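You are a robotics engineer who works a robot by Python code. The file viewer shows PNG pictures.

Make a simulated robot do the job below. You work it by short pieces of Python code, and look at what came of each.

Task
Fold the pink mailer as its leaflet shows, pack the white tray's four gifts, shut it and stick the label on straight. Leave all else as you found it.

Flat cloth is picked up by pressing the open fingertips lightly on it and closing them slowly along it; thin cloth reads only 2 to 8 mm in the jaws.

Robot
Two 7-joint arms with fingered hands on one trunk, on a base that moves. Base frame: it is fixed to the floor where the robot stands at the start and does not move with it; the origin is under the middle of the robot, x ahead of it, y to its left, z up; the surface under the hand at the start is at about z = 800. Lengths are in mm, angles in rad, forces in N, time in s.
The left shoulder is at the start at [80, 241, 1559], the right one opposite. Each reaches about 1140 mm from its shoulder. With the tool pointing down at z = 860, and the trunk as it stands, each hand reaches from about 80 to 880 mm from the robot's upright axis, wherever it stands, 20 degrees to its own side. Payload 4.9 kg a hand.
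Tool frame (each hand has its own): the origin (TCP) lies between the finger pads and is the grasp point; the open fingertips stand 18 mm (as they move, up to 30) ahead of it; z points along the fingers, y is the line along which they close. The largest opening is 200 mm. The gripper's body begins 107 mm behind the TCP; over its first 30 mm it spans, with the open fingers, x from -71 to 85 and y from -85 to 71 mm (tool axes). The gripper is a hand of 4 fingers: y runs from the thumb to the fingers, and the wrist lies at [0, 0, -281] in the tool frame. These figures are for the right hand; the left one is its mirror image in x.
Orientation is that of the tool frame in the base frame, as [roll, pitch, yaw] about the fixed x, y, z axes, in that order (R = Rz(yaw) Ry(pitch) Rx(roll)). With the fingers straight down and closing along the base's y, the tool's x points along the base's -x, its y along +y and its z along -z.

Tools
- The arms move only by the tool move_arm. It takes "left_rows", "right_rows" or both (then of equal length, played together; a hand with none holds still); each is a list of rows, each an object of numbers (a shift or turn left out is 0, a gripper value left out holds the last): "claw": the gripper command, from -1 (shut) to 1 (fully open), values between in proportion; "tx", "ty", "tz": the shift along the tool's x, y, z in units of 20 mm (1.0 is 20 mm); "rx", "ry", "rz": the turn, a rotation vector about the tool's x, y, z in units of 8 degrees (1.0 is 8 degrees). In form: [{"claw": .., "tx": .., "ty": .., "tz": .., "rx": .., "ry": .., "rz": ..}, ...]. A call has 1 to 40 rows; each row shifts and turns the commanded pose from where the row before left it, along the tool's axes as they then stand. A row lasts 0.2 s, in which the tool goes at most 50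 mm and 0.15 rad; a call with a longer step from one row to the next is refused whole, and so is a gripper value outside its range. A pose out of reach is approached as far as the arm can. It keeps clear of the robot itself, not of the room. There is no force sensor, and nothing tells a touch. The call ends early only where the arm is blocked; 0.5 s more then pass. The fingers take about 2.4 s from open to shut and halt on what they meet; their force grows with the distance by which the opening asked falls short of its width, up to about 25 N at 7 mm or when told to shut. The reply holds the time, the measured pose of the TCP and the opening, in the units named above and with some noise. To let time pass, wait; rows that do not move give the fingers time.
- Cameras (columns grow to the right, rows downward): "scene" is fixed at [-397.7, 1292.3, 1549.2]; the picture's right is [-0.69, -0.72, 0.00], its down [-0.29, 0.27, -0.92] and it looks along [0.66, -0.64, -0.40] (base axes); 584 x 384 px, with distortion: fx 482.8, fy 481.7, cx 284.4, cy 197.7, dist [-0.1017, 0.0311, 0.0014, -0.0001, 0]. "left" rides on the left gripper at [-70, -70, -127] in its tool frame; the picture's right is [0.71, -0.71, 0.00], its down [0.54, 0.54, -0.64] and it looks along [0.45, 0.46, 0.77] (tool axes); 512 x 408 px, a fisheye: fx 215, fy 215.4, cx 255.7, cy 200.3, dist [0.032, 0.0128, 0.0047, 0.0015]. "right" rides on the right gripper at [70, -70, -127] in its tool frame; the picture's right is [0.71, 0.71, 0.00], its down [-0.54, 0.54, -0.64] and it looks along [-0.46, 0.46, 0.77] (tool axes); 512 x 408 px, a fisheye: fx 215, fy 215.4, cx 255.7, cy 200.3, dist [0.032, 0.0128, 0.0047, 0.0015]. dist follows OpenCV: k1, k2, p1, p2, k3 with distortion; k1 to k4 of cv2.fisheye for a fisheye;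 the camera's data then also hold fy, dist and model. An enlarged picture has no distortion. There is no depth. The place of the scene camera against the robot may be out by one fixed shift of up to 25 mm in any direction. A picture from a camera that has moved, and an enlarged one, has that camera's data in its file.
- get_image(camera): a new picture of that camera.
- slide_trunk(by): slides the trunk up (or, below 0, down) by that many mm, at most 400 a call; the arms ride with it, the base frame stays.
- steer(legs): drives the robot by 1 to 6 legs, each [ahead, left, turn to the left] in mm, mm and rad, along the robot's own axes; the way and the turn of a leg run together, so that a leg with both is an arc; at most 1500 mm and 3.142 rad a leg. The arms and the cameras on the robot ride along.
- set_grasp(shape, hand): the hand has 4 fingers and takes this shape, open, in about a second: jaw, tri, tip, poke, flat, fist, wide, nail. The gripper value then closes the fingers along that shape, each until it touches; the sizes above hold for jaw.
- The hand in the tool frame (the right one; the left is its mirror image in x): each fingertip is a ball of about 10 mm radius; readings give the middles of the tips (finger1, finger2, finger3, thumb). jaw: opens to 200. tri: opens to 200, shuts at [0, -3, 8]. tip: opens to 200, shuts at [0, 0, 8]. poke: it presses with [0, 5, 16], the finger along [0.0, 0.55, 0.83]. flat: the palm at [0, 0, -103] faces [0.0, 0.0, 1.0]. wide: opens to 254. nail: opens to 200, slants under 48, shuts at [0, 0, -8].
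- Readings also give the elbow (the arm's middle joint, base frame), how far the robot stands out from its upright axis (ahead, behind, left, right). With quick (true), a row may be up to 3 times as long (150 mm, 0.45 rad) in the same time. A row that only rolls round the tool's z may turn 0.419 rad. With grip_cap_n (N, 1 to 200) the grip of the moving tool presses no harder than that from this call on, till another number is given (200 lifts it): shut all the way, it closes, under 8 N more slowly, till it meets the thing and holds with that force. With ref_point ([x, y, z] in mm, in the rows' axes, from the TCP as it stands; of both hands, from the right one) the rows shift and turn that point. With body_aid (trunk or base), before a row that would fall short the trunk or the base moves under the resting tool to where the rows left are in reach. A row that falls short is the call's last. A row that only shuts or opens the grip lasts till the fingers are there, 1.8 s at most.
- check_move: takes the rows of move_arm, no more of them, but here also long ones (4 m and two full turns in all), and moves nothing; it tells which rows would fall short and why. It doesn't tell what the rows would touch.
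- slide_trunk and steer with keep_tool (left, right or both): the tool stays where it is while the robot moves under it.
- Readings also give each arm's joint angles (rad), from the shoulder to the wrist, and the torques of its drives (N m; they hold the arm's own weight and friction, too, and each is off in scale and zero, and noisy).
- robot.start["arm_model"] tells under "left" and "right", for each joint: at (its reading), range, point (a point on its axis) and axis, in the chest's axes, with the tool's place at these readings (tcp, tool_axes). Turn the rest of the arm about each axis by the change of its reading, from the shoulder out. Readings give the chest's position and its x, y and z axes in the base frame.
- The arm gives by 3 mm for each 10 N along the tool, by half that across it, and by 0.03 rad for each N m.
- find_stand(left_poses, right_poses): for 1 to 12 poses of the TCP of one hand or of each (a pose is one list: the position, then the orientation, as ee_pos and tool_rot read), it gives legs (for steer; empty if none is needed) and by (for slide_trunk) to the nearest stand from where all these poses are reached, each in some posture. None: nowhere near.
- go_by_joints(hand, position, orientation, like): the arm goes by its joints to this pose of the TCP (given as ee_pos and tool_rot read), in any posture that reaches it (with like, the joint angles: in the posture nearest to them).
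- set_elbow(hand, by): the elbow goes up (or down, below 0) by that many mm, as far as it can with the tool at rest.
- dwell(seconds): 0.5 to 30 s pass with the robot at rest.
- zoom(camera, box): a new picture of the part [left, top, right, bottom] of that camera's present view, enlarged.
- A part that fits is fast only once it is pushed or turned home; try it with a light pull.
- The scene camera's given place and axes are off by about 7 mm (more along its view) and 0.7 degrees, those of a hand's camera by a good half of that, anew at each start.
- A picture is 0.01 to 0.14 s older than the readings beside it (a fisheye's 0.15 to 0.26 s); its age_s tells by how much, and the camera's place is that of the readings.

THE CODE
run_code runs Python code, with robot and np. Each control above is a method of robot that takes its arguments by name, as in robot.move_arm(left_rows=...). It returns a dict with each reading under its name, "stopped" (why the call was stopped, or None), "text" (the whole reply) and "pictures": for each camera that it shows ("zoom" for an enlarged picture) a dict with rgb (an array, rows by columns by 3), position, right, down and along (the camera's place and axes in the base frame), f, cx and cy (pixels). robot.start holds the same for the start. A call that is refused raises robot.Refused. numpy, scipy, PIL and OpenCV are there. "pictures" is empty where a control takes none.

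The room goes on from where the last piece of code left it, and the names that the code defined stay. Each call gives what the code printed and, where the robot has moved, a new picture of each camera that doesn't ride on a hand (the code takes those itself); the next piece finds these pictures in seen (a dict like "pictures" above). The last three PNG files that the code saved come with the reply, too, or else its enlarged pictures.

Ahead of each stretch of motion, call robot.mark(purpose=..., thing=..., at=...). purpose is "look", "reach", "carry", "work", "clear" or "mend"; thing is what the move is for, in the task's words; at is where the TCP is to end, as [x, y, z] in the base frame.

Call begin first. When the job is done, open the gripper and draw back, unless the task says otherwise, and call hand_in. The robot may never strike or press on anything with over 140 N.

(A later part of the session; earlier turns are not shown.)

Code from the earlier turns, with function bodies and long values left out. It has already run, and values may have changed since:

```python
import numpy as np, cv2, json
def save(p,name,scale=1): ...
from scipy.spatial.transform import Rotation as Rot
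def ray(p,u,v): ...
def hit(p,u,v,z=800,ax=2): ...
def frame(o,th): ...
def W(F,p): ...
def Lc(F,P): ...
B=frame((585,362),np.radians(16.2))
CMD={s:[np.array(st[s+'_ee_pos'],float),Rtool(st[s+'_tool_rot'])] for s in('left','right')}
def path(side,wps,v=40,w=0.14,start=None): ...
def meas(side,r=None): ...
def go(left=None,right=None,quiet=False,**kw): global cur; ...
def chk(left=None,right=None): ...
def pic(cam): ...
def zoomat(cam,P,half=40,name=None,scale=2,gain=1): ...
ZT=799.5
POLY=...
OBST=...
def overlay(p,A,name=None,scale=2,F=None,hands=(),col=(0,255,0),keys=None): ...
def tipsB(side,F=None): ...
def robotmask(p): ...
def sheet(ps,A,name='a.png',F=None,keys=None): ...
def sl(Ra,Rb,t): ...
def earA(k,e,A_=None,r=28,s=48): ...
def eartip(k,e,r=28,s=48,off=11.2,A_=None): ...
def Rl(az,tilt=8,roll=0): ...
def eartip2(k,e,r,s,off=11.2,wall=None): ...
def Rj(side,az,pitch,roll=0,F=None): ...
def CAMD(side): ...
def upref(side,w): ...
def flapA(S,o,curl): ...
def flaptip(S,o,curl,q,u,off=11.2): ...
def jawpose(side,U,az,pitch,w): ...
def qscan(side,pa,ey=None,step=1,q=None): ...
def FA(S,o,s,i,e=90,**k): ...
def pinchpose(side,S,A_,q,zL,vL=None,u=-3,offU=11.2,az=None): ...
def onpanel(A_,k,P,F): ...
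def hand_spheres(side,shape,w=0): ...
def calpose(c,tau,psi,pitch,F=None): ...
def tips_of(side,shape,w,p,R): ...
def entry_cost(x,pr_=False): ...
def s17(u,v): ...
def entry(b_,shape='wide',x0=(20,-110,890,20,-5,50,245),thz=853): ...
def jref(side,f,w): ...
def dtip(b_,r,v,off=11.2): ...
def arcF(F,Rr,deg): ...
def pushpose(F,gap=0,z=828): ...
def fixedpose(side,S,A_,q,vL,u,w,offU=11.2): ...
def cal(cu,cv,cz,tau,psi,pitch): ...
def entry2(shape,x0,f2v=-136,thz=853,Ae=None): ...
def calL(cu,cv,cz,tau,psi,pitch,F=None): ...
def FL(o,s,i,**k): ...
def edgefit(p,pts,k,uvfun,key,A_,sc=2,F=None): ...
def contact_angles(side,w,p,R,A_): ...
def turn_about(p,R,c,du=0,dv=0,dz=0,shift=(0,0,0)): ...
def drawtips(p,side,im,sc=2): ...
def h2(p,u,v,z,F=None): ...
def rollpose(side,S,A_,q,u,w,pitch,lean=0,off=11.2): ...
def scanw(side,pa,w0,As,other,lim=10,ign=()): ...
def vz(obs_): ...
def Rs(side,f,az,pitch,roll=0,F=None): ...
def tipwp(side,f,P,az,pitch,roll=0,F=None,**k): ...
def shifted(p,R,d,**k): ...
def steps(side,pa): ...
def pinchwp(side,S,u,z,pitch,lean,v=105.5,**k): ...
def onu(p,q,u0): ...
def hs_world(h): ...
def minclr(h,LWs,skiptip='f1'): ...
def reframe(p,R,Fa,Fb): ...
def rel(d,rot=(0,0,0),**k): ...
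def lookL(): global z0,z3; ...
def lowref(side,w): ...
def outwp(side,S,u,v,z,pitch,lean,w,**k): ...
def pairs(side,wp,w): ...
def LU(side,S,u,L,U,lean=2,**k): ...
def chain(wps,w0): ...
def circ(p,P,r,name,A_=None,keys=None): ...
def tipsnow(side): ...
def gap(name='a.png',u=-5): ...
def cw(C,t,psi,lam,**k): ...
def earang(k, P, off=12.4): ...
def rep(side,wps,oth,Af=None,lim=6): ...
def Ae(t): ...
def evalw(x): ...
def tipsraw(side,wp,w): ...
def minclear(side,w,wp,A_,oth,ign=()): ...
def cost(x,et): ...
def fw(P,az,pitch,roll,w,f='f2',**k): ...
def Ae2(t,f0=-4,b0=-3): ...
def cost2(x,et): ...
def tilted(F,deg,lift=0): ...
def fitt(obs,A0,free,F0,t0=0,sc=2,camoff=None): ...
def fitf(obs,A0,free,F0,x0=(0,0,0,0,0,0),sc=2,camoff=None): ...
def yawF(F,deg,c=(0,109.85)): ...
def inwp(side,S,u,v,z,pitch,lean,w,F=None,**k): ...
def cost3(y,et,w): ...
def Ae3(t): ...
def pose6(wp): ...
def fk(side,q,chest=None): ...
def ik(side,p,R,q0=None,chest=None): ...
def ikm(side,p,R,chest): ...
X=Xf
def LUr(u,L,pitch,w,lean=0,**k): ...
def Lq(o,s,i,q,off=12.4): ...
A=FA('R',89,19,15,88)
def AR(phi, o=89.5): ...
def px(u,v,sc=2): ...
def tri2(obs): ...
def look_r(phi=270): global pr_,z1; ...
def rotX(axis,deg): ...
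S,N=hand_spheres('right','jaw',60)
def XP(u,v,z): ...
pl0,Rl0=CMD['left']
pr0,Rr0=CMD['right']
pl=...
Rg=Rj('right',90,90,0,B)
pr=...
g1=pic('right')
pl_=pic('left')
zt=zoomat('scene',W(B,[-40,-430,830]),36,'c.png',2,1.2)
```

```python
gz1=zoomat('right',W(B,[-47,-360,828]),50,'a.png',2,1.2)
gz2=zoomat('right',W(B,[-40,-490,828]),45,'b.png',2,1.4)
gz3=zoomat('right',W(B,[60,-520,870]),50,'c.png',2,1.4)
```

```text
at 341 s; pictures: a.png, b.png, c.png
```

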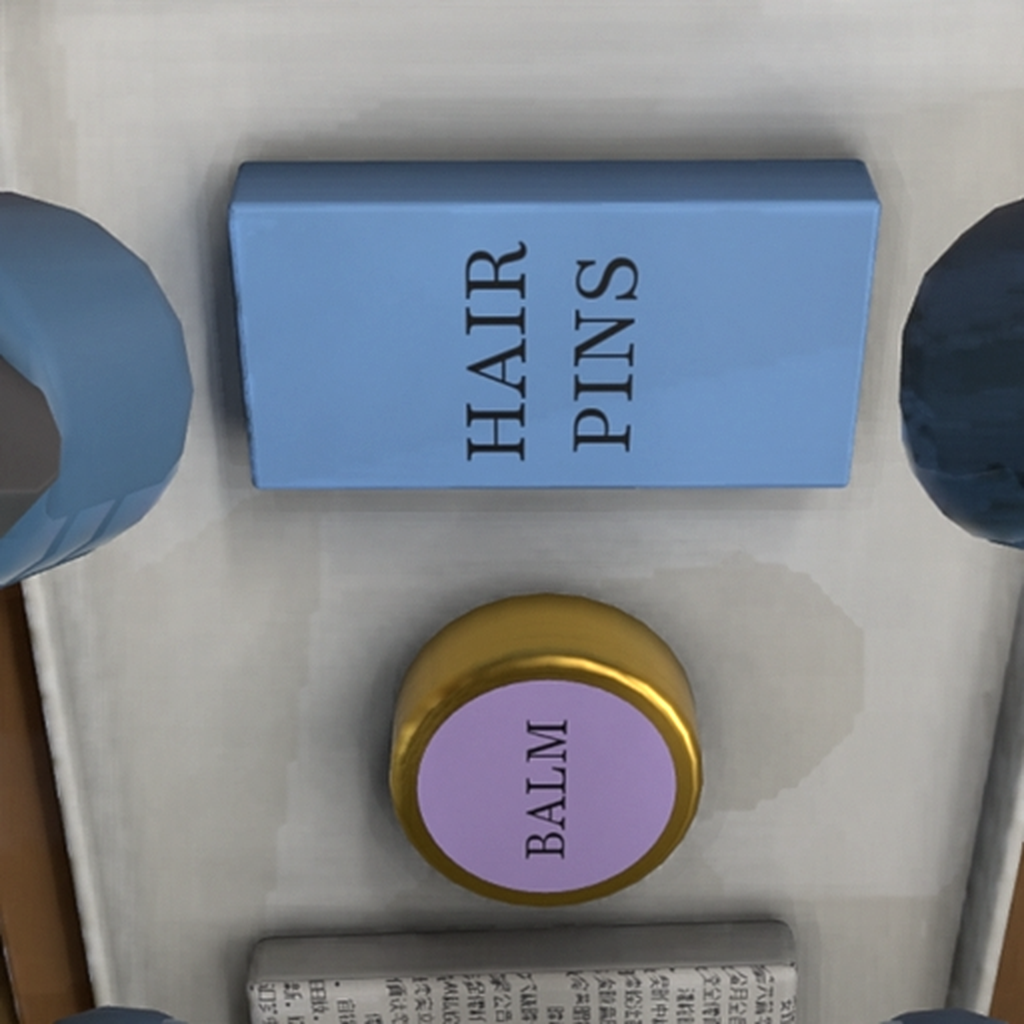

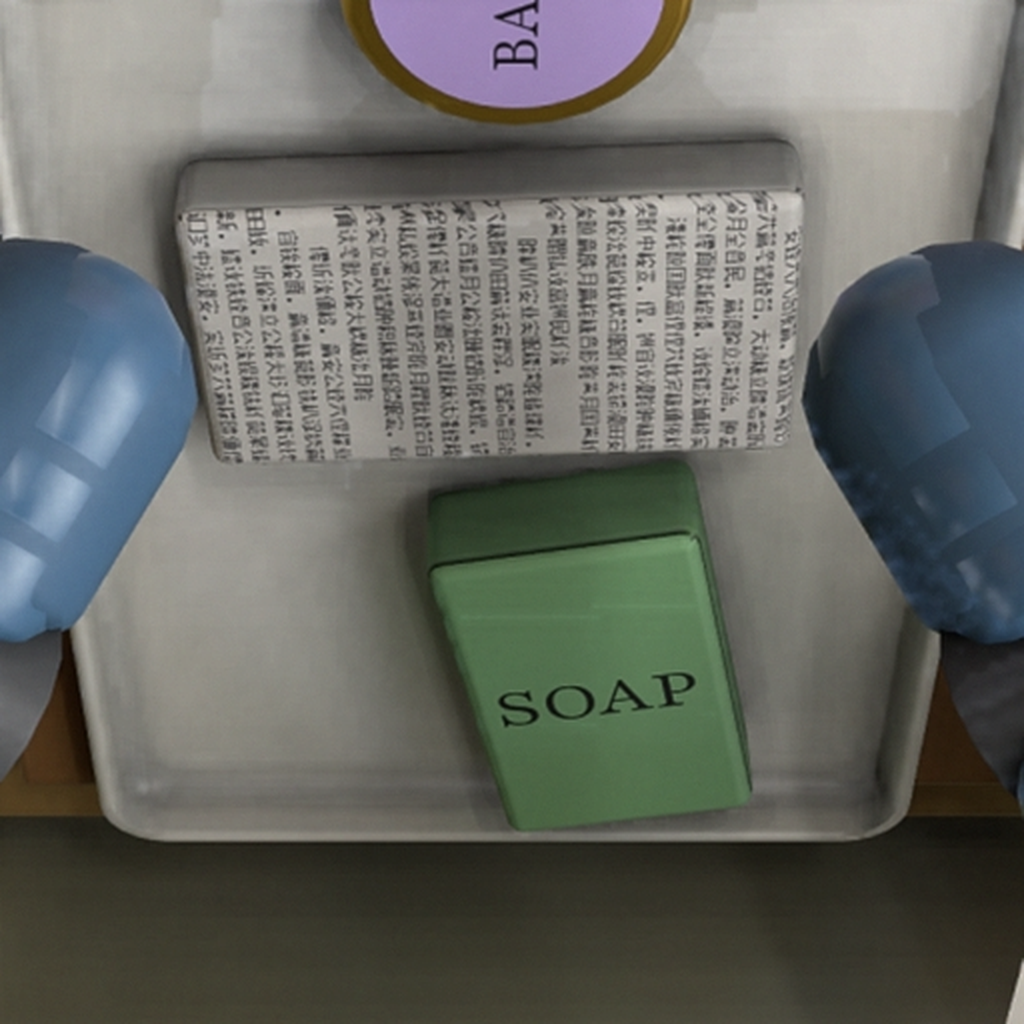

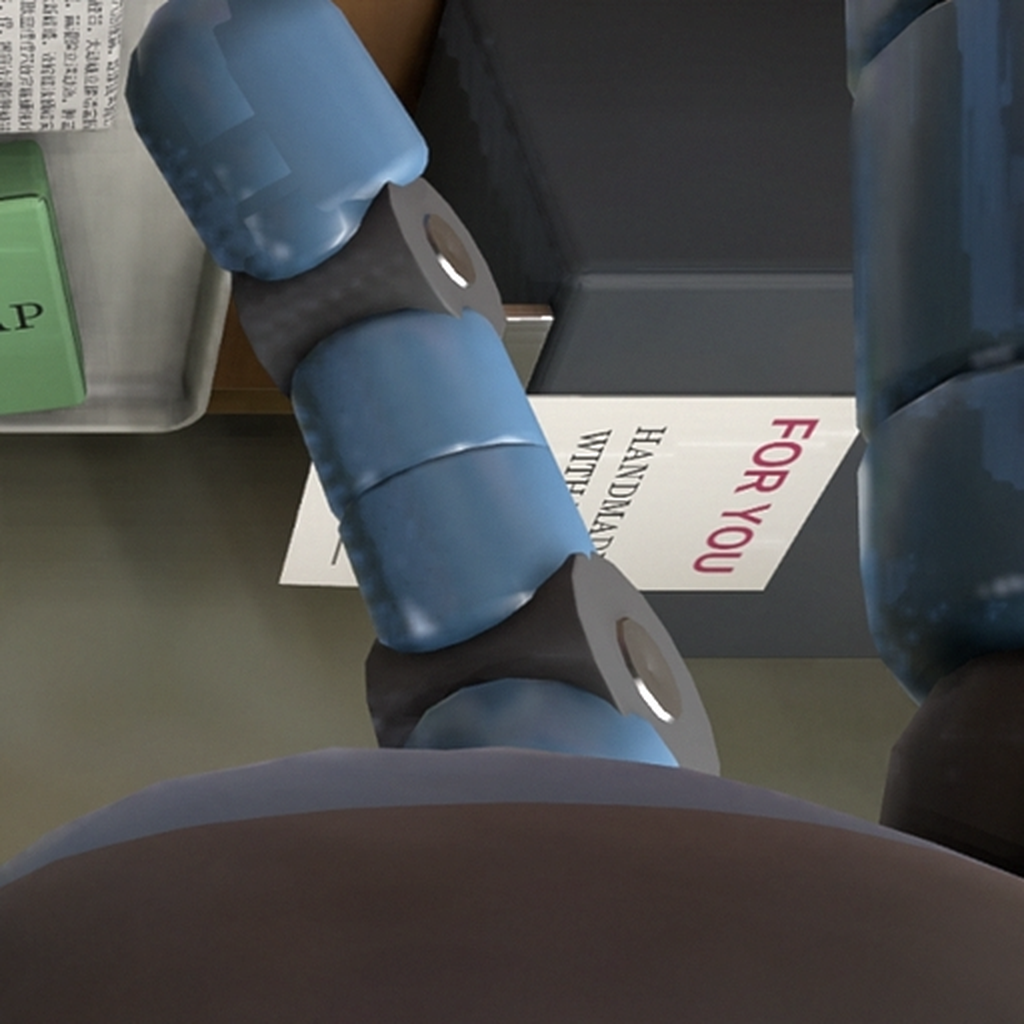

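```python
def triB(obs,F=B):
    M=np.zeros((3,3));b=np.zeros(3)
    for p,uv in obs:
        d=ray(p,*px(*uv)); Q=np.eye(3)-np.outer(d,d); M+=Q; b+=Q@p['position']
    P=np.linalg.solve(M,b)
    return Lc(F,P).round(1),[round(float(np.linalg.norm(np.cross(ray(p,*px(*uv)),P-p['position']))),1) for p,uv in obs]
G={'pins':(gz1,[((567,530),(229,208)),((372,489),(880,204)),((413,453),(848,487)),((607,492),(254,488))]),
'pinsb':(gz1,[((567,565),(240,163)),((372,526),(863,160))]),
'block':(gz2,[((722,419),(176,215)),((502,380),(804,190)),((551,336),(788,448)),((762,373),(215,463))]),
'blockb':(gz2,[((721,447),(186,160))]),
'soap':(gz2,[((706,333),(430,569)),((598,318),(700,533)),((633,257),(750,803)),((737,267),(512,830))]),
'balm':(gz1,[((563,424),(546,786))])}
for k,(p,L_) in G.items():
    print(k,[triB([(zt,a),(p,b)]) for a,b in L_])
print('label corner',triB([(zt,(546,129)),(gz3,(279,583))]))
print('table corner/wall',[Lc(B,hit(gz2,*px(*q),ZT)).round(1) for q in [(30,816),(980,816)]],[Lc(B,hit(zt,*px(*q),ZT)).round(1) for q in [(1030,357),(970,348),(500,260)]])
print('board edge',[Lc(B,hit(gz2,*px(*q),809)).round(1) for q in [(50,783),(980,783)]])
print('tray far rim',[Lc(B,hit(gz2,*px(*q),822)).round(1) for q in [(200,840),(800,840)]],[Lc(B,hit(zt,*px(*q),822)).round(1) for q in [(900,302),(620,252)]])
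```

```text
pins [(array([ -79.8, -317.4,  825.7]), [0.2, 0.2]), (array([  -5.5, -317. ,  825.5]), [0.5, 0.5]), (array([  -4.9, -352.4,  825.7]), [0.2, 0.2]), (array([ -79.6, -352.3,  826.5]), [0.1, 0.1])]
pinsb [(array([ -80.2, -316.9,  812.7]), [0.2, 0.2]), (array([  -5.8, -316.8,  811.5]), [0.6, 0.6])]
block [(array([ -87.4, -438. ,  823.8]), [0.4, 0.5]), (array([  -3.3, -432.4,  824.5]), [0.4, 0.4]), (array([  -0.6, -483.2,  823.4]), [0.5, 0.5]), (array([ -84.7, -484.9,  824.7]), [0.2, 0.2])]
blockb [(array([ -87.3, -437.9,  812.6]), [0.8, 0.8])]
soap [(array([ -53.3, -506.8,  826.5]), [0.3, 0.3]), (array([ -13.2, -497.1,  828. ]), [0.8, 0.8]), (array([   0.5, -565.1,  827.6]), [0.1, 0.1]), (array([ -39.6, -572. ,  828.4]), [0.2, 0.2])]
balm [(array([ -42.5, -397.5,  827.7]), [0.6, 0.6])]
label corner (array([  30.7, -545.4,  881.2]), [0.1, 0.1])
table corner/wall [array([-130.4, -609.8,  799.5]), array([  50.4, -608.6,  799.5])] [array([-146.9, -607.6,  799.5]), array([-123.7, -605.4,  799.5]), array([  73.7, -605. ,  799.5])]
board edge [array([-122.6, -586. ,  809. ]), array([  45.3, -584.8,  809. ])]
tray far rim [array([ -94.2, -584.3,  822. ]), array([  11.3, -583.6,  822. ])] [array([-101.9, -583.4,  822. ]), array([  12.7, -581.6,  822. ])]
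at 341 s; pictures: none, as the robot has not moved
```

```python
def Rg_(yaw,F=B,leanv=0,leanu=0):
    Fy=frame(F['o'],F['th']+np.radians(yaw))
    Rl=Rot.from_rotvec(F['R']@np.array([-np.radians(leanv),np.radians(leanu),0])).as_matrix()  # wrist toward +v / +u
    return Rl@Rj('right',90,90,0,Fy)
pg=W(B,[-43,-335.2,831.5])
pr=path('right',[dict(p=pg+[0,0,25],R=Rg_(0),n=2,g=73),dict(p=pg,n=2)])
robot.mark(purpose='reach',thing='hair pins',at=pg.round().tolist())
go(None,pr)
print(tipsB('right',B))
save(pic('right'),'a.png',2)
zoomat('scene',W(B,[-42,-335,830]),18,'b.png',2,1.2);
```

```text
t 342.5 stopped: None
left B [-85.2 216.1 938.1] err [-0.9  2.2 -1.4] [-0.2 -0.1 -0.2] w 57.5 tips [[-38.0, 0.6, 8.3], [0.0, 37.8, 8.8], [38.4, 0.0, 7.8], [-0.6, -37.8, 8.0]] 
    q [-1.236, -0.34, 1.67, 1.237, 1.677, -1.777, 0.456] tq [-1.57, -14.38, 6.03, 10.09, 1.98, -0.82, 0.44] elbow [-481.  267. 1139.]
right B [ -39.8 -334.4  841.1] err [3.2 0.8 9.6] [ 0.5 -1.   0.2] w 73.0 tips [[34.9, 0.4, 2.0], [0.0, 44.4, 7.5], [-44.7, -0.2, 7.6], [0.4, -45.6, 7.8]] 
    q [-0.18, -0.061, 0.096, 1.758, 0.016, -1.679, 0.866] tq [0.99, 4.76, 1.52, 6.46, -0.81, -0.17, 0.13] elbow [-458. -374. 1109.]
[[ -14.9 -309.9  839.8]
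 [  -8.1 -365.6  833.8]
 [ -71.3 -365.9  832.7]
 [ -71.7 -301.9  833.1]]
at 342 s; pictures: scene, a.png, b.png
```

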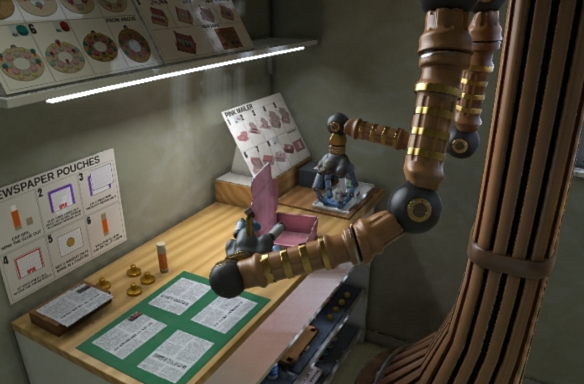

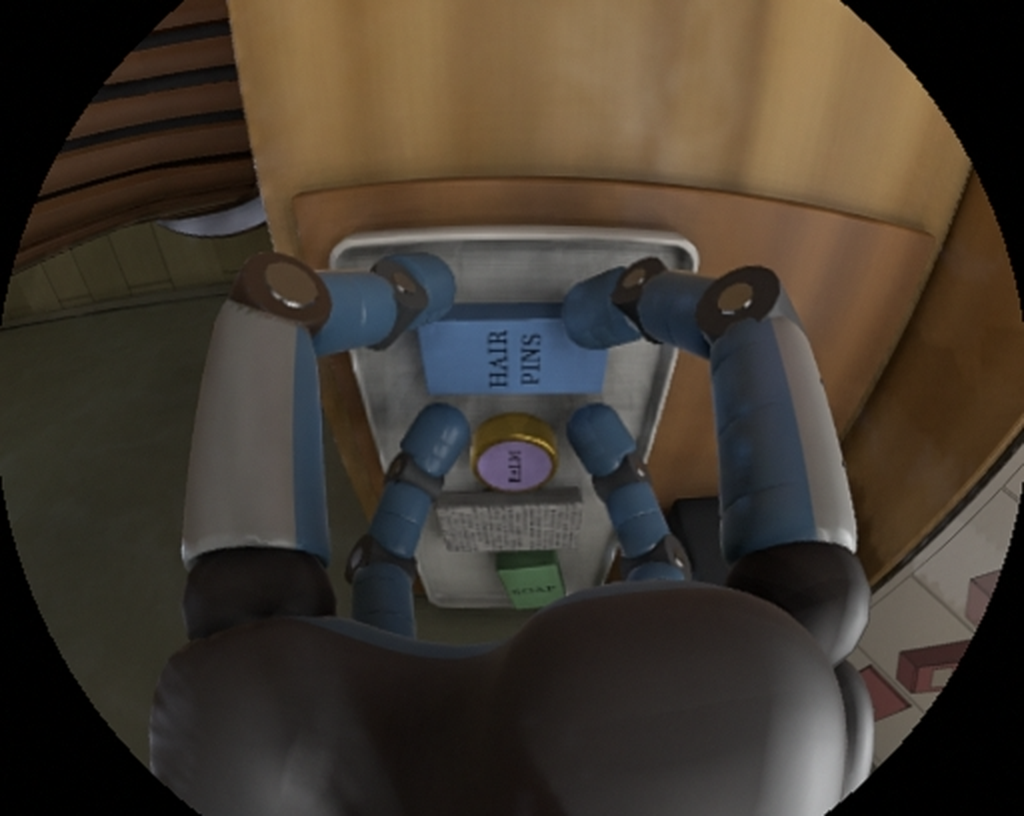

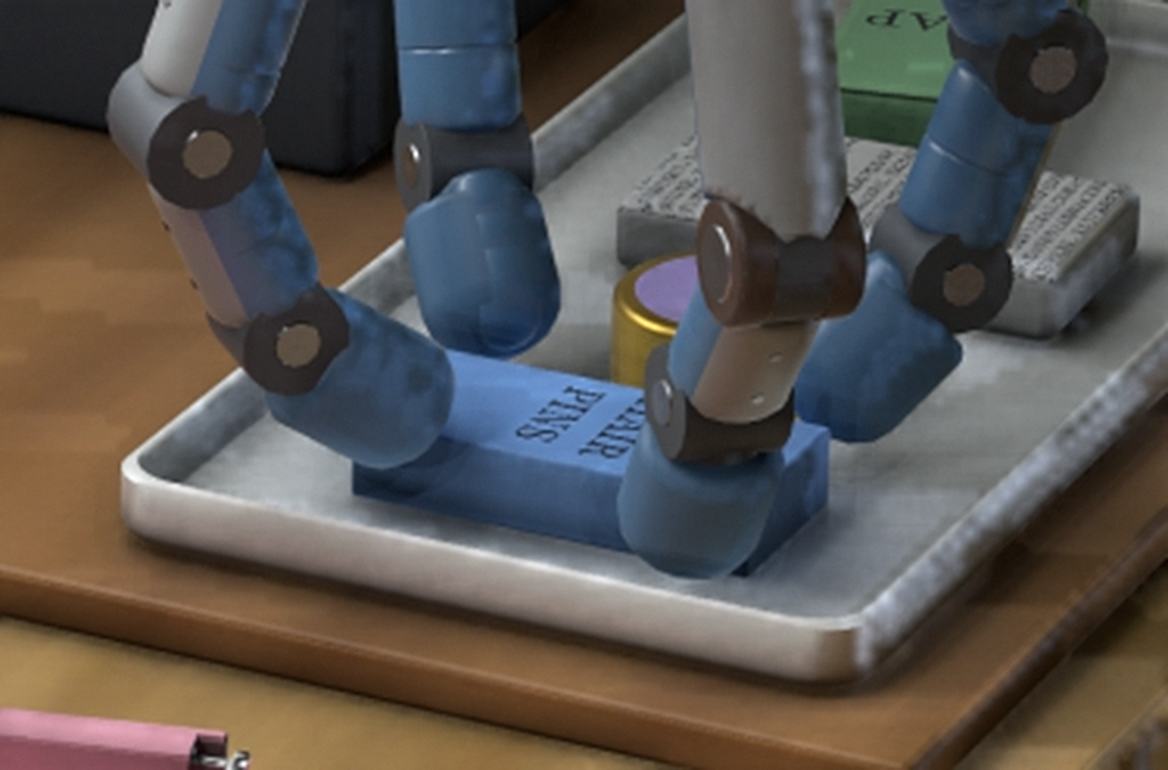

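```python
g2=pic('right'); z2=zoomat('right',W(B,[-42,-330,826]),80,'a.png',2,1.2)
print('rim',[Lc(B,hit(g1,*px(*q),822)).round(1) for q in [(520,188),(520,197)]],[Lc(B,hit(g2,*px(*q),822)).round(1) for q in [(520,227),(520,239)]])
print('pins top',[Lc(B,hit(g2,*px(*q),826)).round(1) for q in [(428,393),(603,392),(500,319)]], Lc(B,hit(g2,*px(500,303),812)).round(1))
print(Lc(B,tipsnow('right')).round(1))
```

```text
rim [array([ -44.7, -283.8,  822. ]), array([ -44.7, -288.9,  822. ])] [array([ -41.9, -280.3,  822. ]), array([ -41.8, -284.7,  822. ])]
pins top [array([ -79.8, -349.1,  826. ]), array([  -5.6, -349.2,  826. ]), array([ -49. , -314.3,  826. ])] [ -49.1 -314.7  812. ]
[[ -17.6 -311.5  829. ]
 [ -10.  -367.8  824. ]
 [ -73.6 -368.1  824. ]
 [ -74.6 -303.2  823. ]]
at 342 s; pictures: scene, a.png
```

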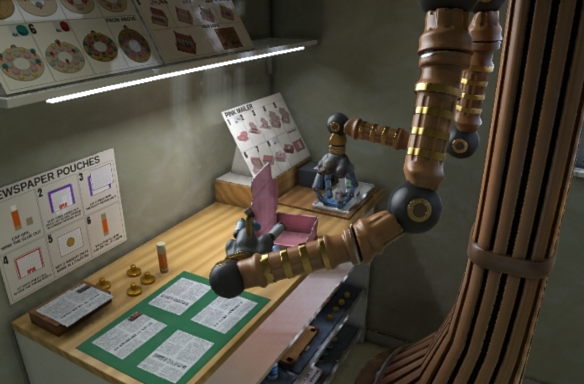

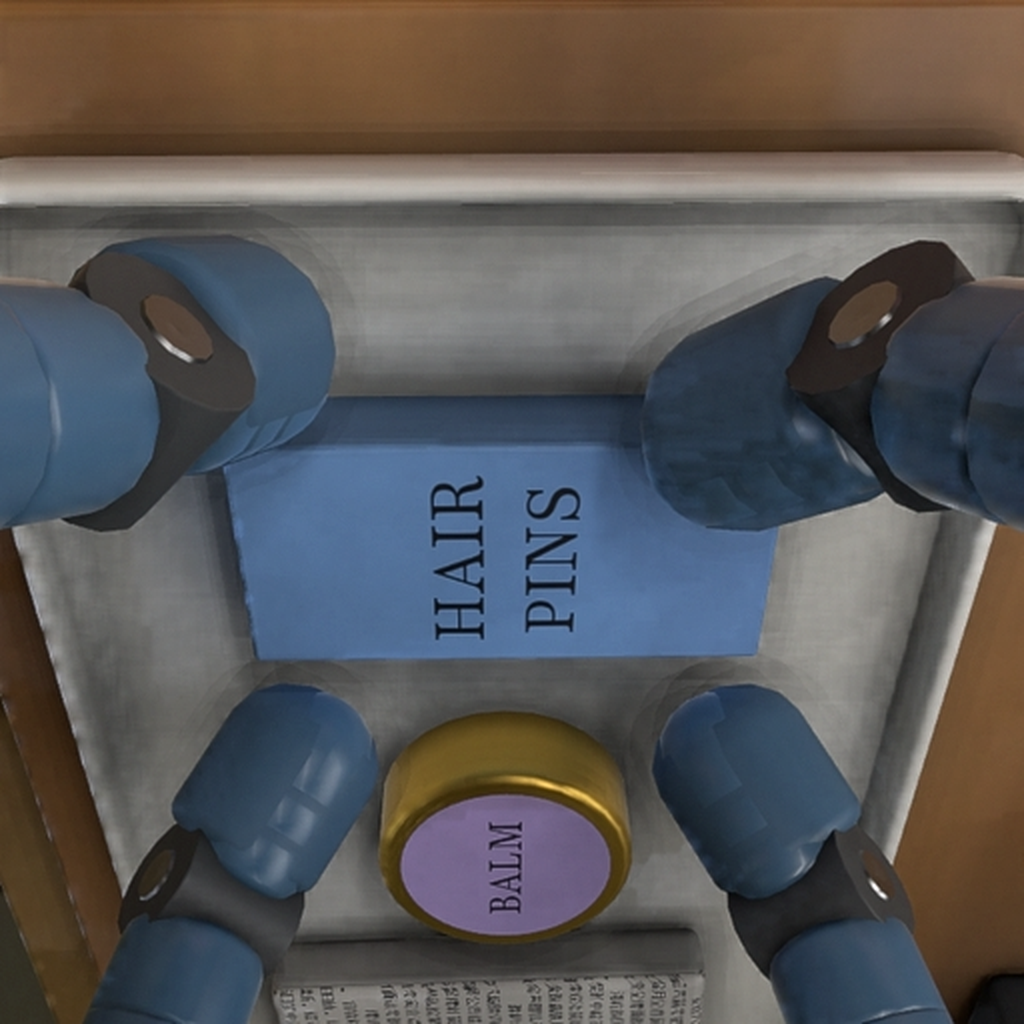

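```python
pg=W(B,[-43,-333.8,832.5])
pr=path('right',[dict(p=pg+[0,0,20],R=Rg_(0),n=2,g=80),dict(n=1),dict(p=pg,n=2)])
robot.mark(purpose='mend',thing='hair pins (fingers beside the box)',at=pg.round().tolist())
go(None,pr)
print(tipsB('right',B))
z2=zoomat('right',W(B,[-42,-330,826]),80,'a.png',2,1.2)
zoomat('scene',W(B,[-42,-335,830]),18,'b.png',2,1.2);
```

```text
t 344.0 stopped: None
left B [-84.9 214.6 939.5] err [-0.6  0.7  0. ] [-0.2 -0.1 -0.2] w 57.5 tips [[-38.0, 0.6, 8.3], [0.0, 37.8, 8.8], [38.4, 0.0, 7.8], [-0.6, -37.8, 8.0]] 
    q [-1.232, -0.34, 1.67, 1.241, 1.677, -1.778, 0.457] tq [-1.11, -13.24, 5.91, 10.21, 1.94, -0.92, 0.37] elbow [-483.  270. 1137.]
right B [ -41.7 -333.5  833.2] err [1.3 0.3 0.7] [-0.1 -0.1  0.2] w 80.5 tips [[50.2, -0.1, 8.4], [-0.8, 49.5, 8.2], [-49.7, 0.0, 7.7], [-0.1, -50.2, 8.0]] 
    q [-0.182, -0.056, 0.091, 1.738, 0.005, -1.682, 0.873] tq [0.95, 12.7, 1.17, 15.36, -0.55, -0.12, 0.19] elbow [-459. -376. 1108.]
[[  -6.4 -297.8  824.8]
 [  -7.2 -369.   825.1]
 [ -76.7 -368.8  825.5]
 [ -77.4 -298.2  825.1]]
at 344 s; pictures: scene, a.png, b.png
```

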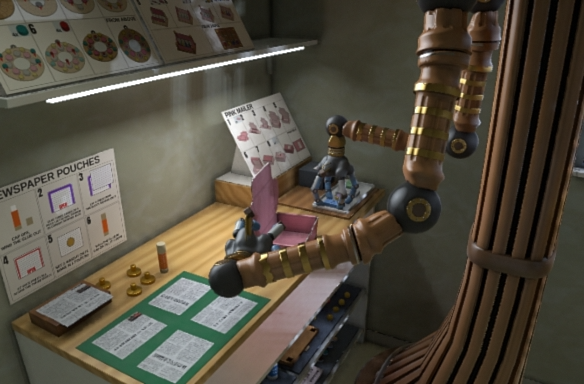

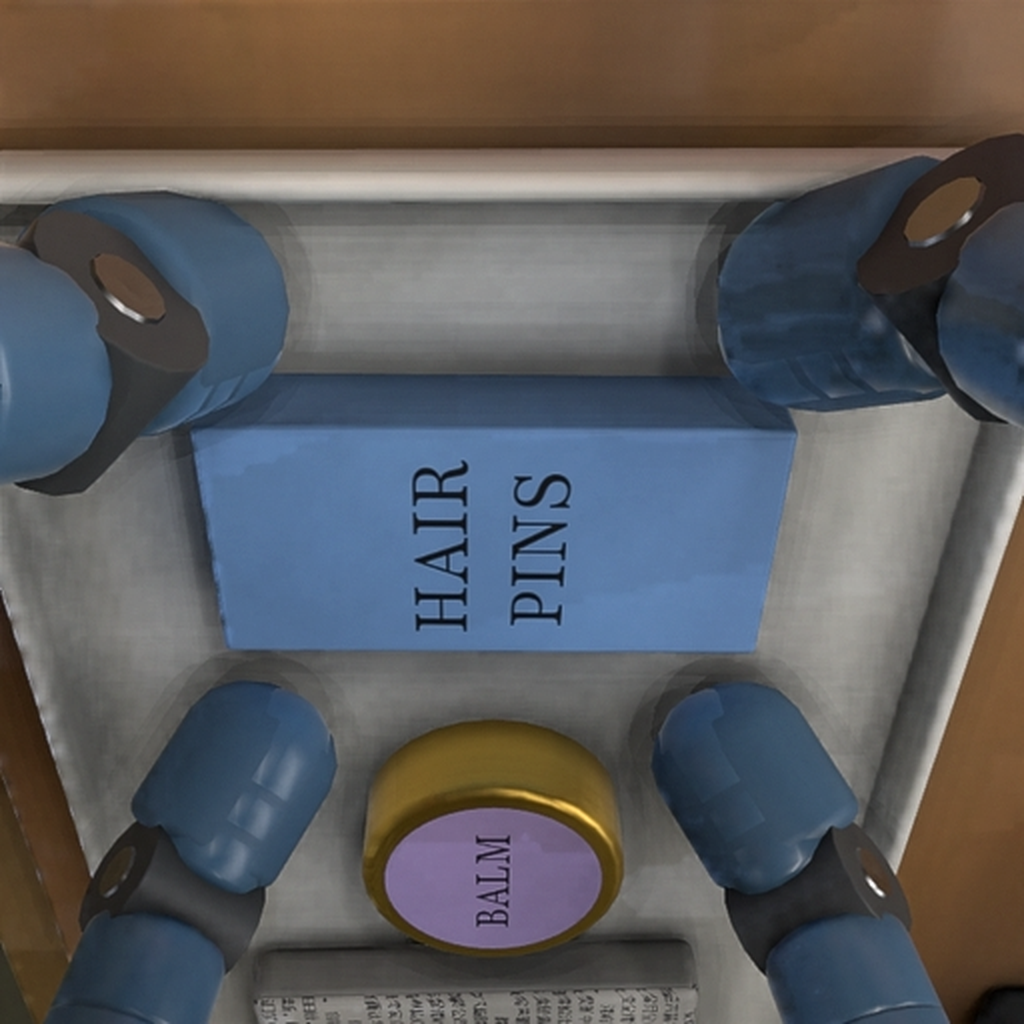

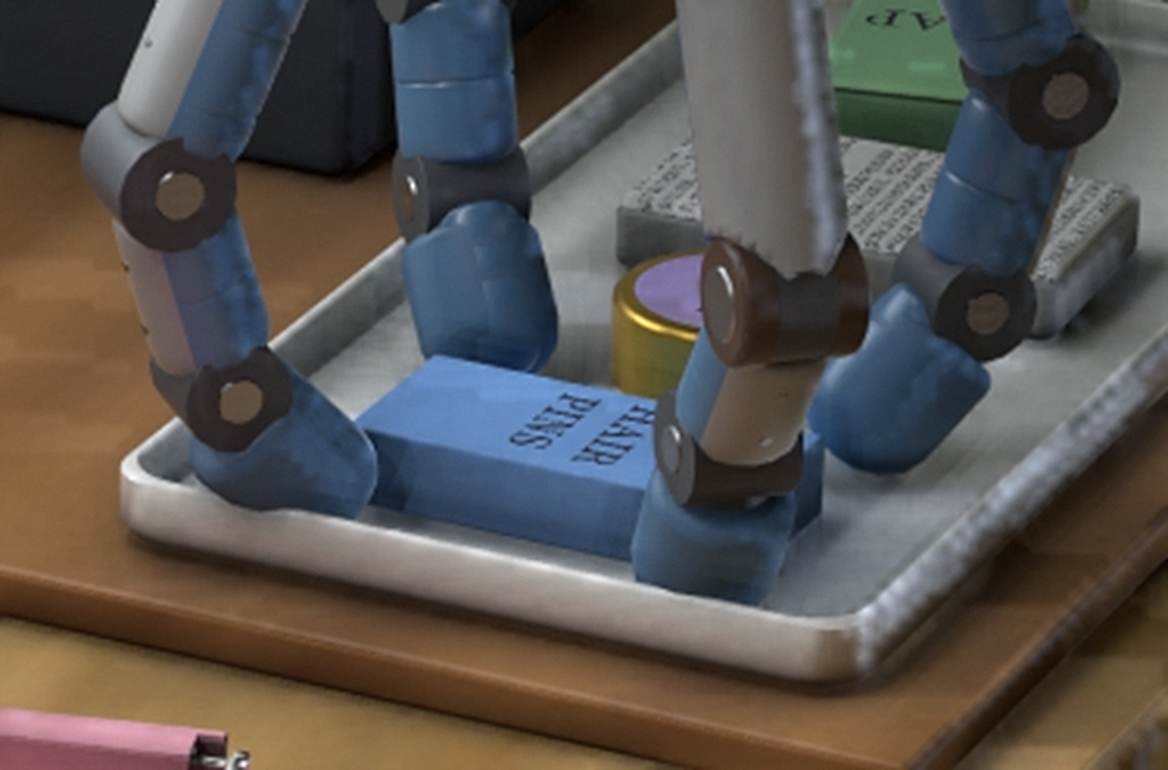

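```python
print([Lc(B,hit(z2,*px(*q),826)).round(1) for q in [(193,431),(796,431),(756,649),(228,649)]])
pg=W(B,[-43.5,-331.5,832])
pr=path('right',[dict(p=pg,n=1,g=0),dict(n=3)])
robot.mark(purpose='reach',thing='hair pins (grip)',at=pg.round().tolist())
go(None,pr,grip_cap_n=10)
print(tipsB('right',B)); print(Lc(B,tipsnow('right')).round(1))
z2=zoomat('right',W(B,[-42,-330,826]),80,'a.png',2,1.2)
zoomat('scene',W(B,[-42,-335,830]),18,'b.png',2,1.2);
```

```text
[array([ -81.1, -314. ,  826. ]), array([  -6.5, -313.6,  826. ]), array([  -6.1, -348.7,  826. ]), array([ -81.2, -349.2,  826. ])]
t 345.2 stopped: None
left B [-84.9 214.6 939.4] err [-0.6  0.7 -0.1] [-0.2 -0.1 -0.2] w 57.5 tips [[-38.0, 0.6, 8.3], [0.0, 37.8, 8.8], [38.4, 0.0, 7.8], [-0.6, -37.8, 8.0]] 
    q [-1.232, -0.34, 1.67, 1.239, 1.677, -1.778, 0.457] tq [-0.67, -13.69, 5.84, 10.02, 1.9, -0.93, 0.4] elbow [-484.  270. 1141.]
right B [ -42.4 -331.4  833.9] err [1.1 0.1 1.9] [-0.1 -0.2  0.2] w 54.4 tips [[38.0, 0.3, 9.2], [0.7, 36.9, 10.1], [-36.8, -0.1, 8.5], [-0.3, -38.9, 8.4]] 
    q [-0.183, -0.058, 0.087, 1.742, 0.005, -1.679, 0.878] tq [0.28, 11.29, 0.94, 13.41, -0.68, -0.42, 0.21] elbow [-458. -374. 1110.]
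[[ -15.4 -304.7  824.8]
 [ -15.7 -356.9  823.9]
 [ -68.4 -357.5  825.3]
 [ -70.2 -304.2  825.4]]
[[ -15.6 -304.7  823. ]
 [ -16.7 -358.6  823. ]
 [ -68.6 -358.1  823. ]
 [ -70.  -305.6  824. ]]
at 345 s; pictures: scene, a.png, b.png
```

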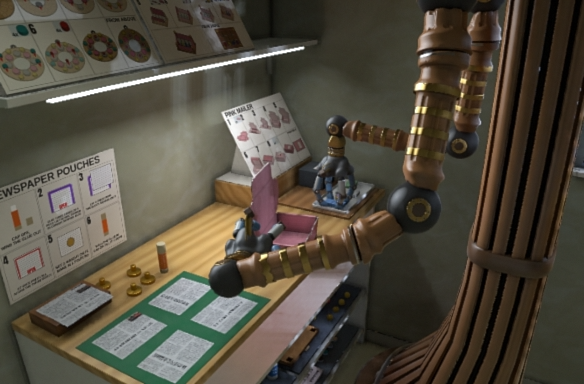

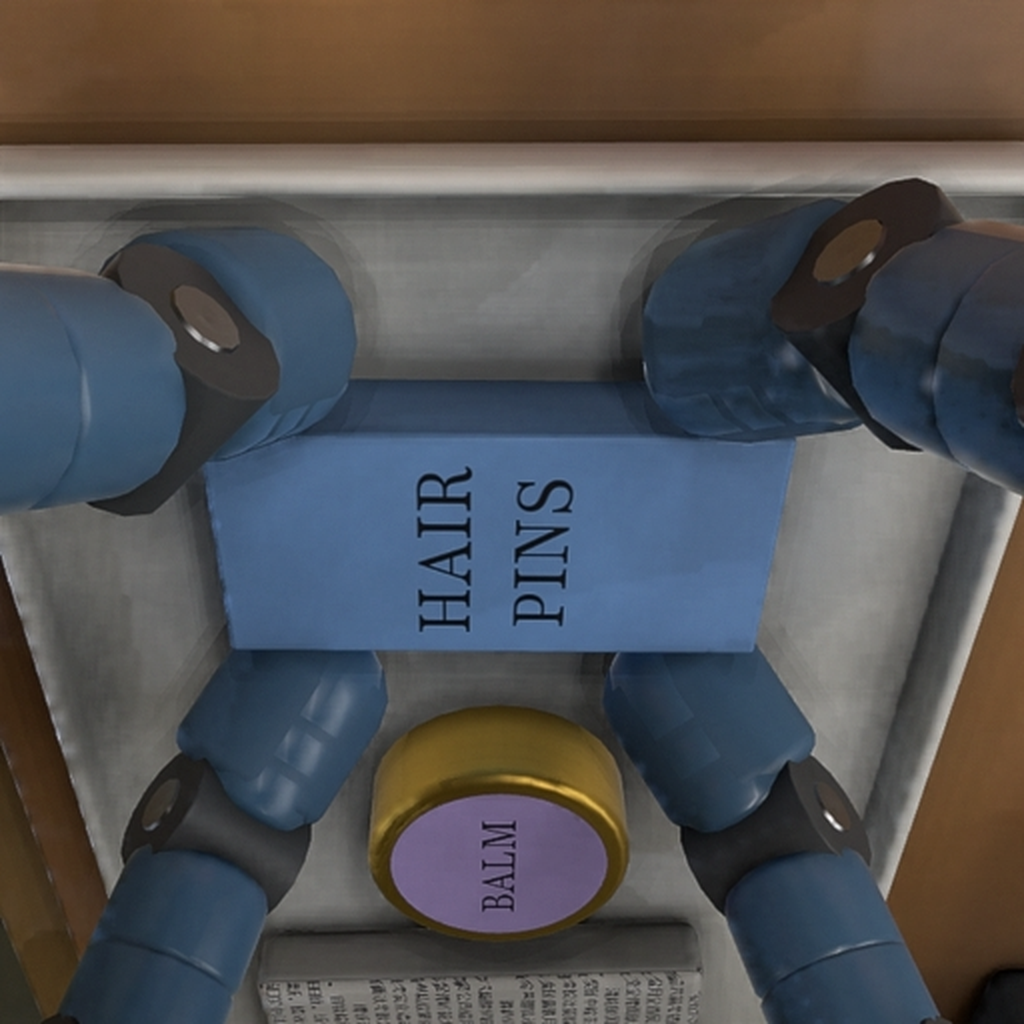

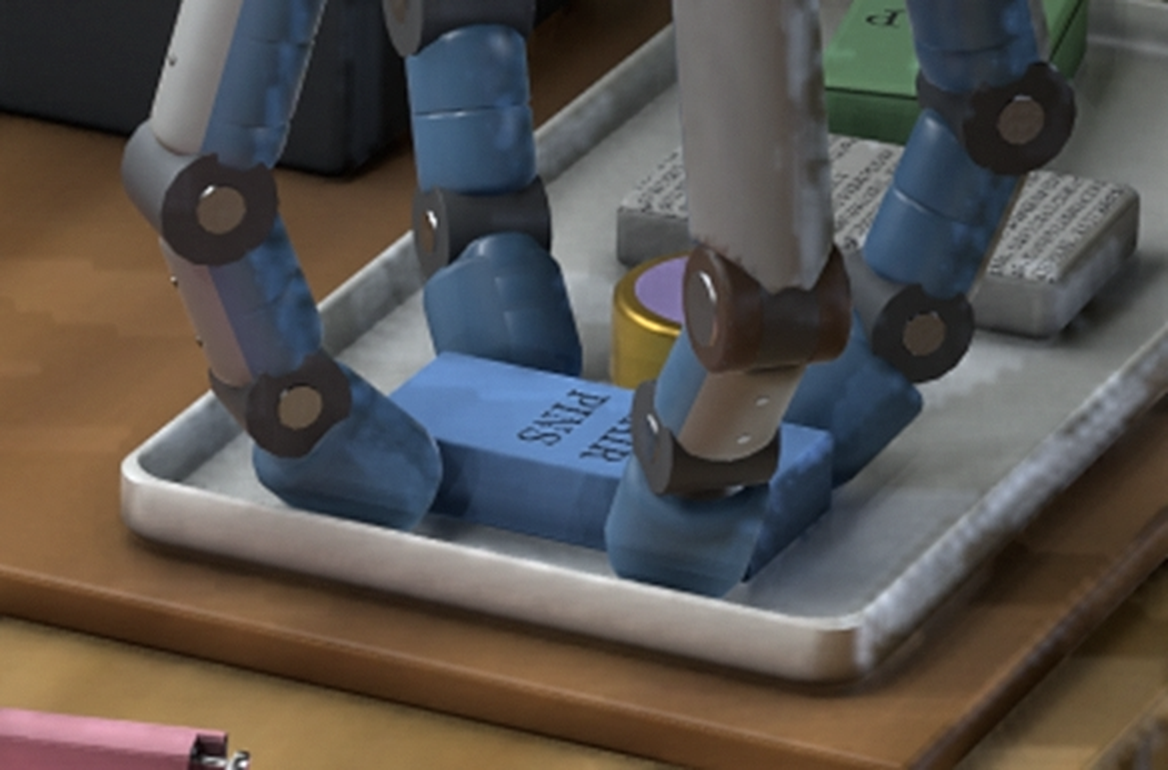

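```python
Rp=Rg_(0,X,leanu=-1.5)
pr=path('right',[dict(p=pg+[0,0,30],n=2),dict(p=pg+[0,0,70]+B['R']@[0,25,0],n=1),dict(p=XP(-25,-120,118),R=Rg_(9),n=4),dict(p=XP(0,32,100),R=Rp,n=4)])
print(steps('right',pr))
oth=('left','jaw',57,*meas('left'))
scanw('right',pr+path('right',[dict(p=XP(0,34,22.5),R=Rp,n=3)],start=pr[-1][:2]),66,A,oth,lim=10,ign=[])
chk(None,pr)
```

```text
[(15, np.float64(0.0)), (15, np.float64(0.0)), (47, np.float64(0.0)), (47, np.float64(2.3)), (47, np.float64(2.2)), (47, np.float64(2.2)), (47, np.float64(2.2)), (39, np.float64(1.7)), (39, np.float64(1.7)), (39, np.float64(1.7)), (39, np.float64(1.7))]
0 66 [(-21.0, 'r:f2.tip', 'gifts'), (3.0, 'r:f1.tip', 'tray')]
1 66 [(-6.0, 'r:f2.tip', 'gifts')]
2 66 []
3 66 []
4 66 []
5 66 []
6 66 []
7 66 []
8 66 []
9 66 []
10 66 [(7.3, 'r:palm', 't'), (8.2, 'r:f1.prox', 'lid')]
11 66 [(5.9, 'r:palm', 't'), (6.9, 'r:f1.prox', 'lid'), (9.0, 'r:f1.prox', 'dL')]
12 66 [(4.6, 'r:palm', 'lid'), (7.5, 'r:f1.prox', 'dL'), (8.5, 'r:palm', 't')]
13 66 [(-0.0, 'r:th.prox', 'iL'), (-0.0, 'r:th.prox', 'sL'), (1.3, 'r:th.prox', 'f'), (1.4, 'r:f3.tip', 'base'), (3.2, 'r:palm', 'lid'), (3.7, 'r:f3.tip', 'table')]
every row is in reach
right fingertips at the last pose, as now bent (base frame): [[542.0, 420.0, 890.0], [570.0, 375.0, 890.0], [525.0, 347.0, 889.0], [496.0, 392.0, 889.0]]
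at 345 s; pictures: scene
```

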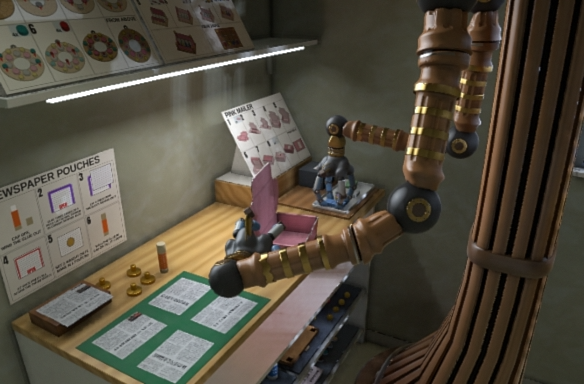

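```python
robot.mark(purpose='carry',thing='hair pins into the mailer',at=XP(0,32,22.5).round().tolist())
go(None,pr)
pr_=pic('right'); overlay(pr_,A,'a.png',F=X,keys=['sR','iR','f','b','base','sL','iL','lid'])
pl_=pic('left'); overlay(pl_,A,'b.png',F=X,keys=['sR','iR','f','b','base','sL','iL','lid'])
zoomat('scene',XP(0,0,80),55,'c.png',2,1.2);
```

```text
t 348.0 stopped: None
left B [-84.7 214.  939.6] err [-0.4  0.1  0.1] [-0.2 -0.1 -0.2] w 57.5 tips [[-38.0, 0.6, 8.3], [0.0, 37.8, 8.8], [38.4, 0.0, 7.8], [-0.6, -37.8, 8.0]] 
    q [-1.223, -0.337, 1.665, 1.25, 1.674, -1.78, 0.463] tq [-1.28, -14.28, 6.43, 10.05, 1.94, -0.89, 0.37] elbow [-486.  268. 1136.]
right B [-44.3  33.2 897.5] err [-0.2 -1.9 -2. ] [-0.2  0.2  0.1] w 55.8 tips [[33.1, -0.9, 5.9], [-3.2, 31.5, 5.5], [-31.0, 2.3, 5.7], [-0.2, -34.1, 6.0]] 
    q [-0.62, 0.298, -0.19, 1.47, 0.042, -1.744, 1.318] tq [0.79, 23.49, 2.07, 15.58, -0.54, -0.02, 0.17] elbow [-341. -267. 1144.]
at 348 s; pictures: scene, a.png, b.png, c.png
```

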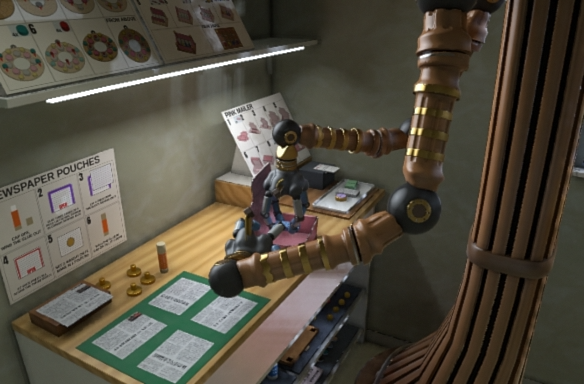

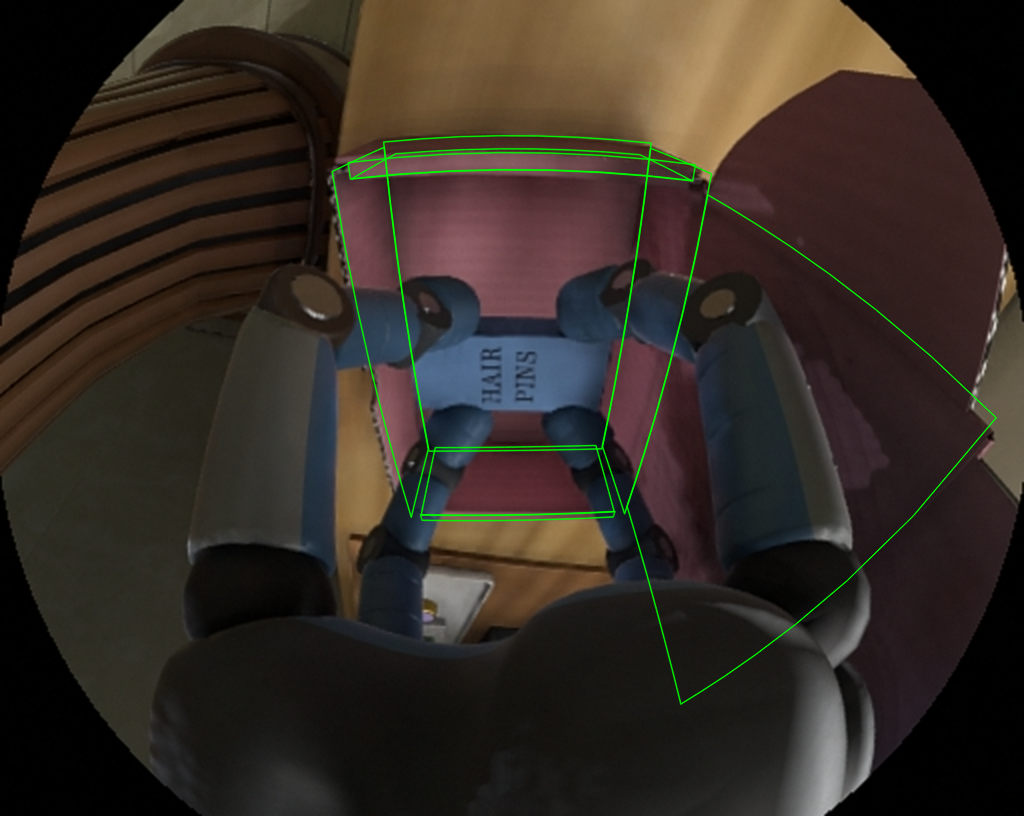

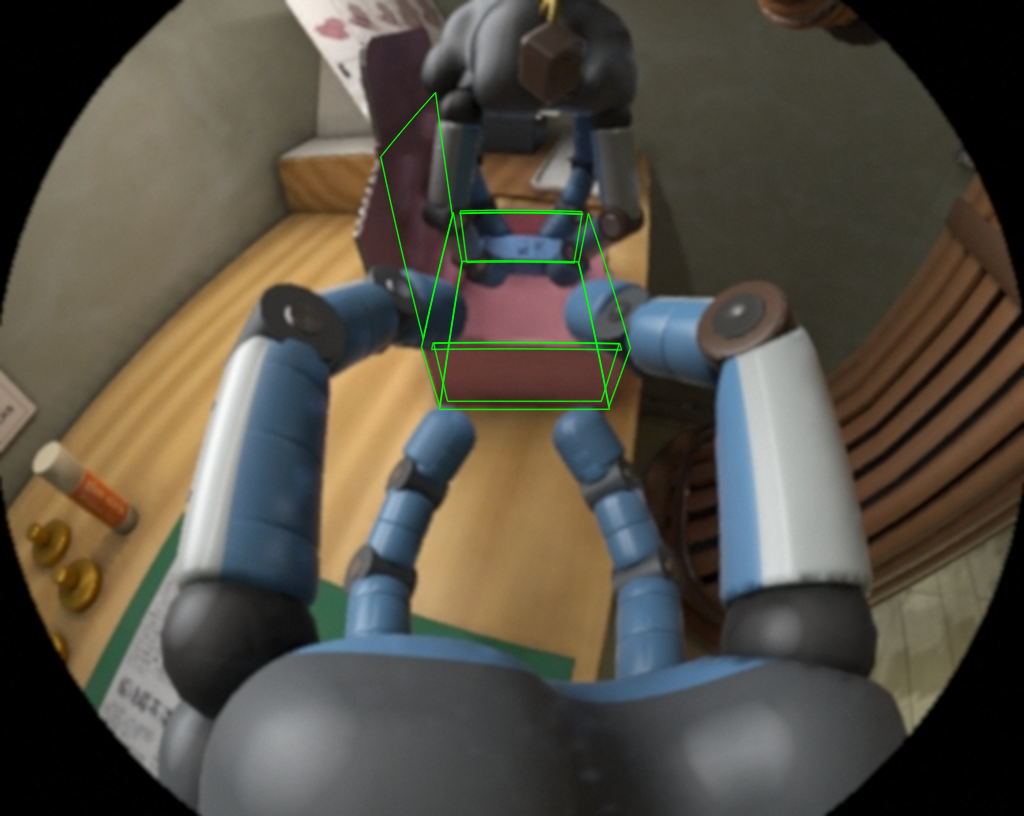

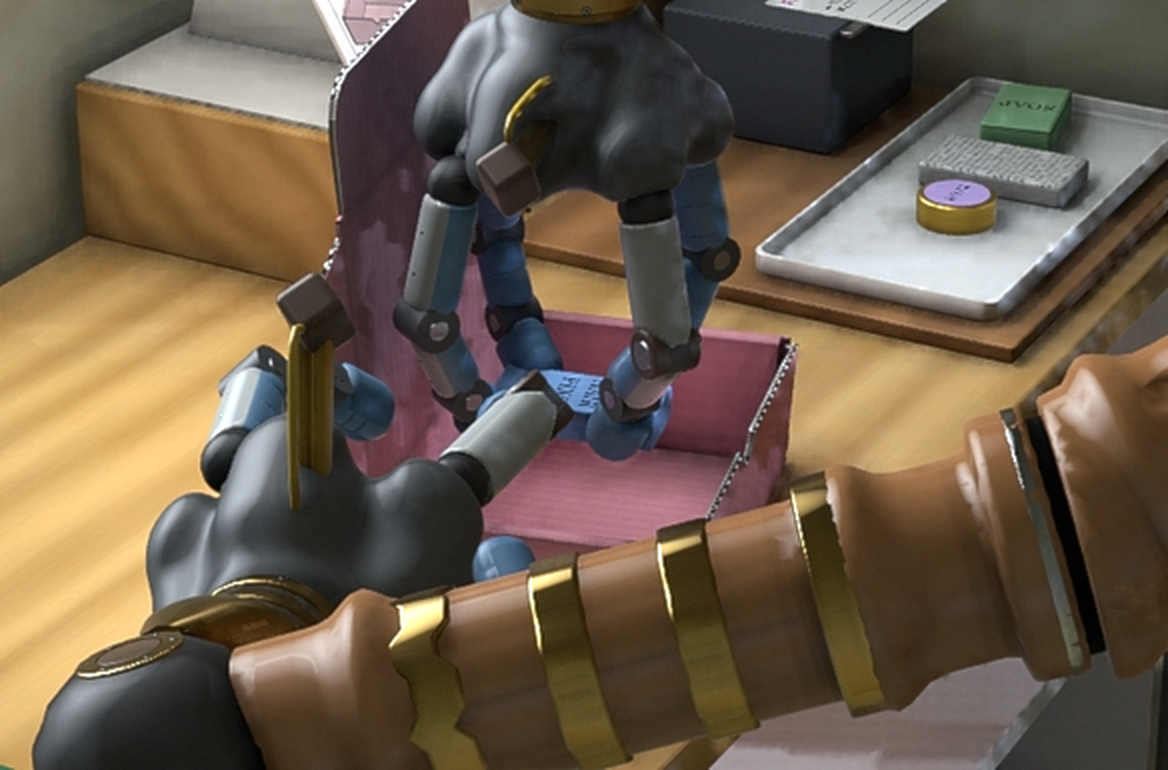

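```python
pr=path('right',[dict(p=XP(0,32.5,40),R=Rp,n=2),dict(p=XP(0,32.5,22),R=Rp,n=2)])
robot.mark(purpose='carry',thing='hair pins into the mailer',at=pr[-1][0].round().tolist())
go(None,pr)
print(tipsB('right')-[0,0,ZT])
pr_=pic('right'); overlay(pr_,A,'a.png',F=X,keys=['sR','iR','f','b','base','sL','iL'])
zoomat('right',XP(0,40,8),70,'b.png',2,1.5);
```

```text
t 349.1 stopped: None
left B [-84.8 214.5 939.5] err [-0.6  0.6  0. ] [-0.2 -0.1 -0.2] w 57.5 tips [[-38.0, 0.6, 8.3], [0.0, 37.8, 8.8], [38.4, 0.0, 7.8], [-0.6, -37.8, 8.0]] 
    q [-1.225, -0.337, 1.667, 1.246, 1.674, -1.78, 0.461] tq [-1.33, -13.73, 5.5, 9.87, 1.93, -0.87, 0.38] elbow [-486.  264. 1138.]
right B [-43.4  34.6 820.7] err [ 0.8 -1.  -0.8] [-0.2  0.2  0. ] w 55.7 tips [[34.2, -0.8, 6.5], [-3.2, 31.5, 5.5], [-31.0, 2.3, 5.7], [-0.2, -34.1, 6.0]] 
    q [-0.627, 0.3, -0.192, 1.278, 0.042, -1.553, 1.318] tq [0.47, 22.18, 1.95, 13.08, -0.58, 0.32, 0.16] elbow [-341. -263. 1139.]
[[ 24.3  56.1  15.2]
 [ 20.7   6.8  16.2]
 [-19.6   7.8  15.1]
 [-23.6  55.3  14.6]]
at 349 s; pictures: scene, a.png, b.png
```

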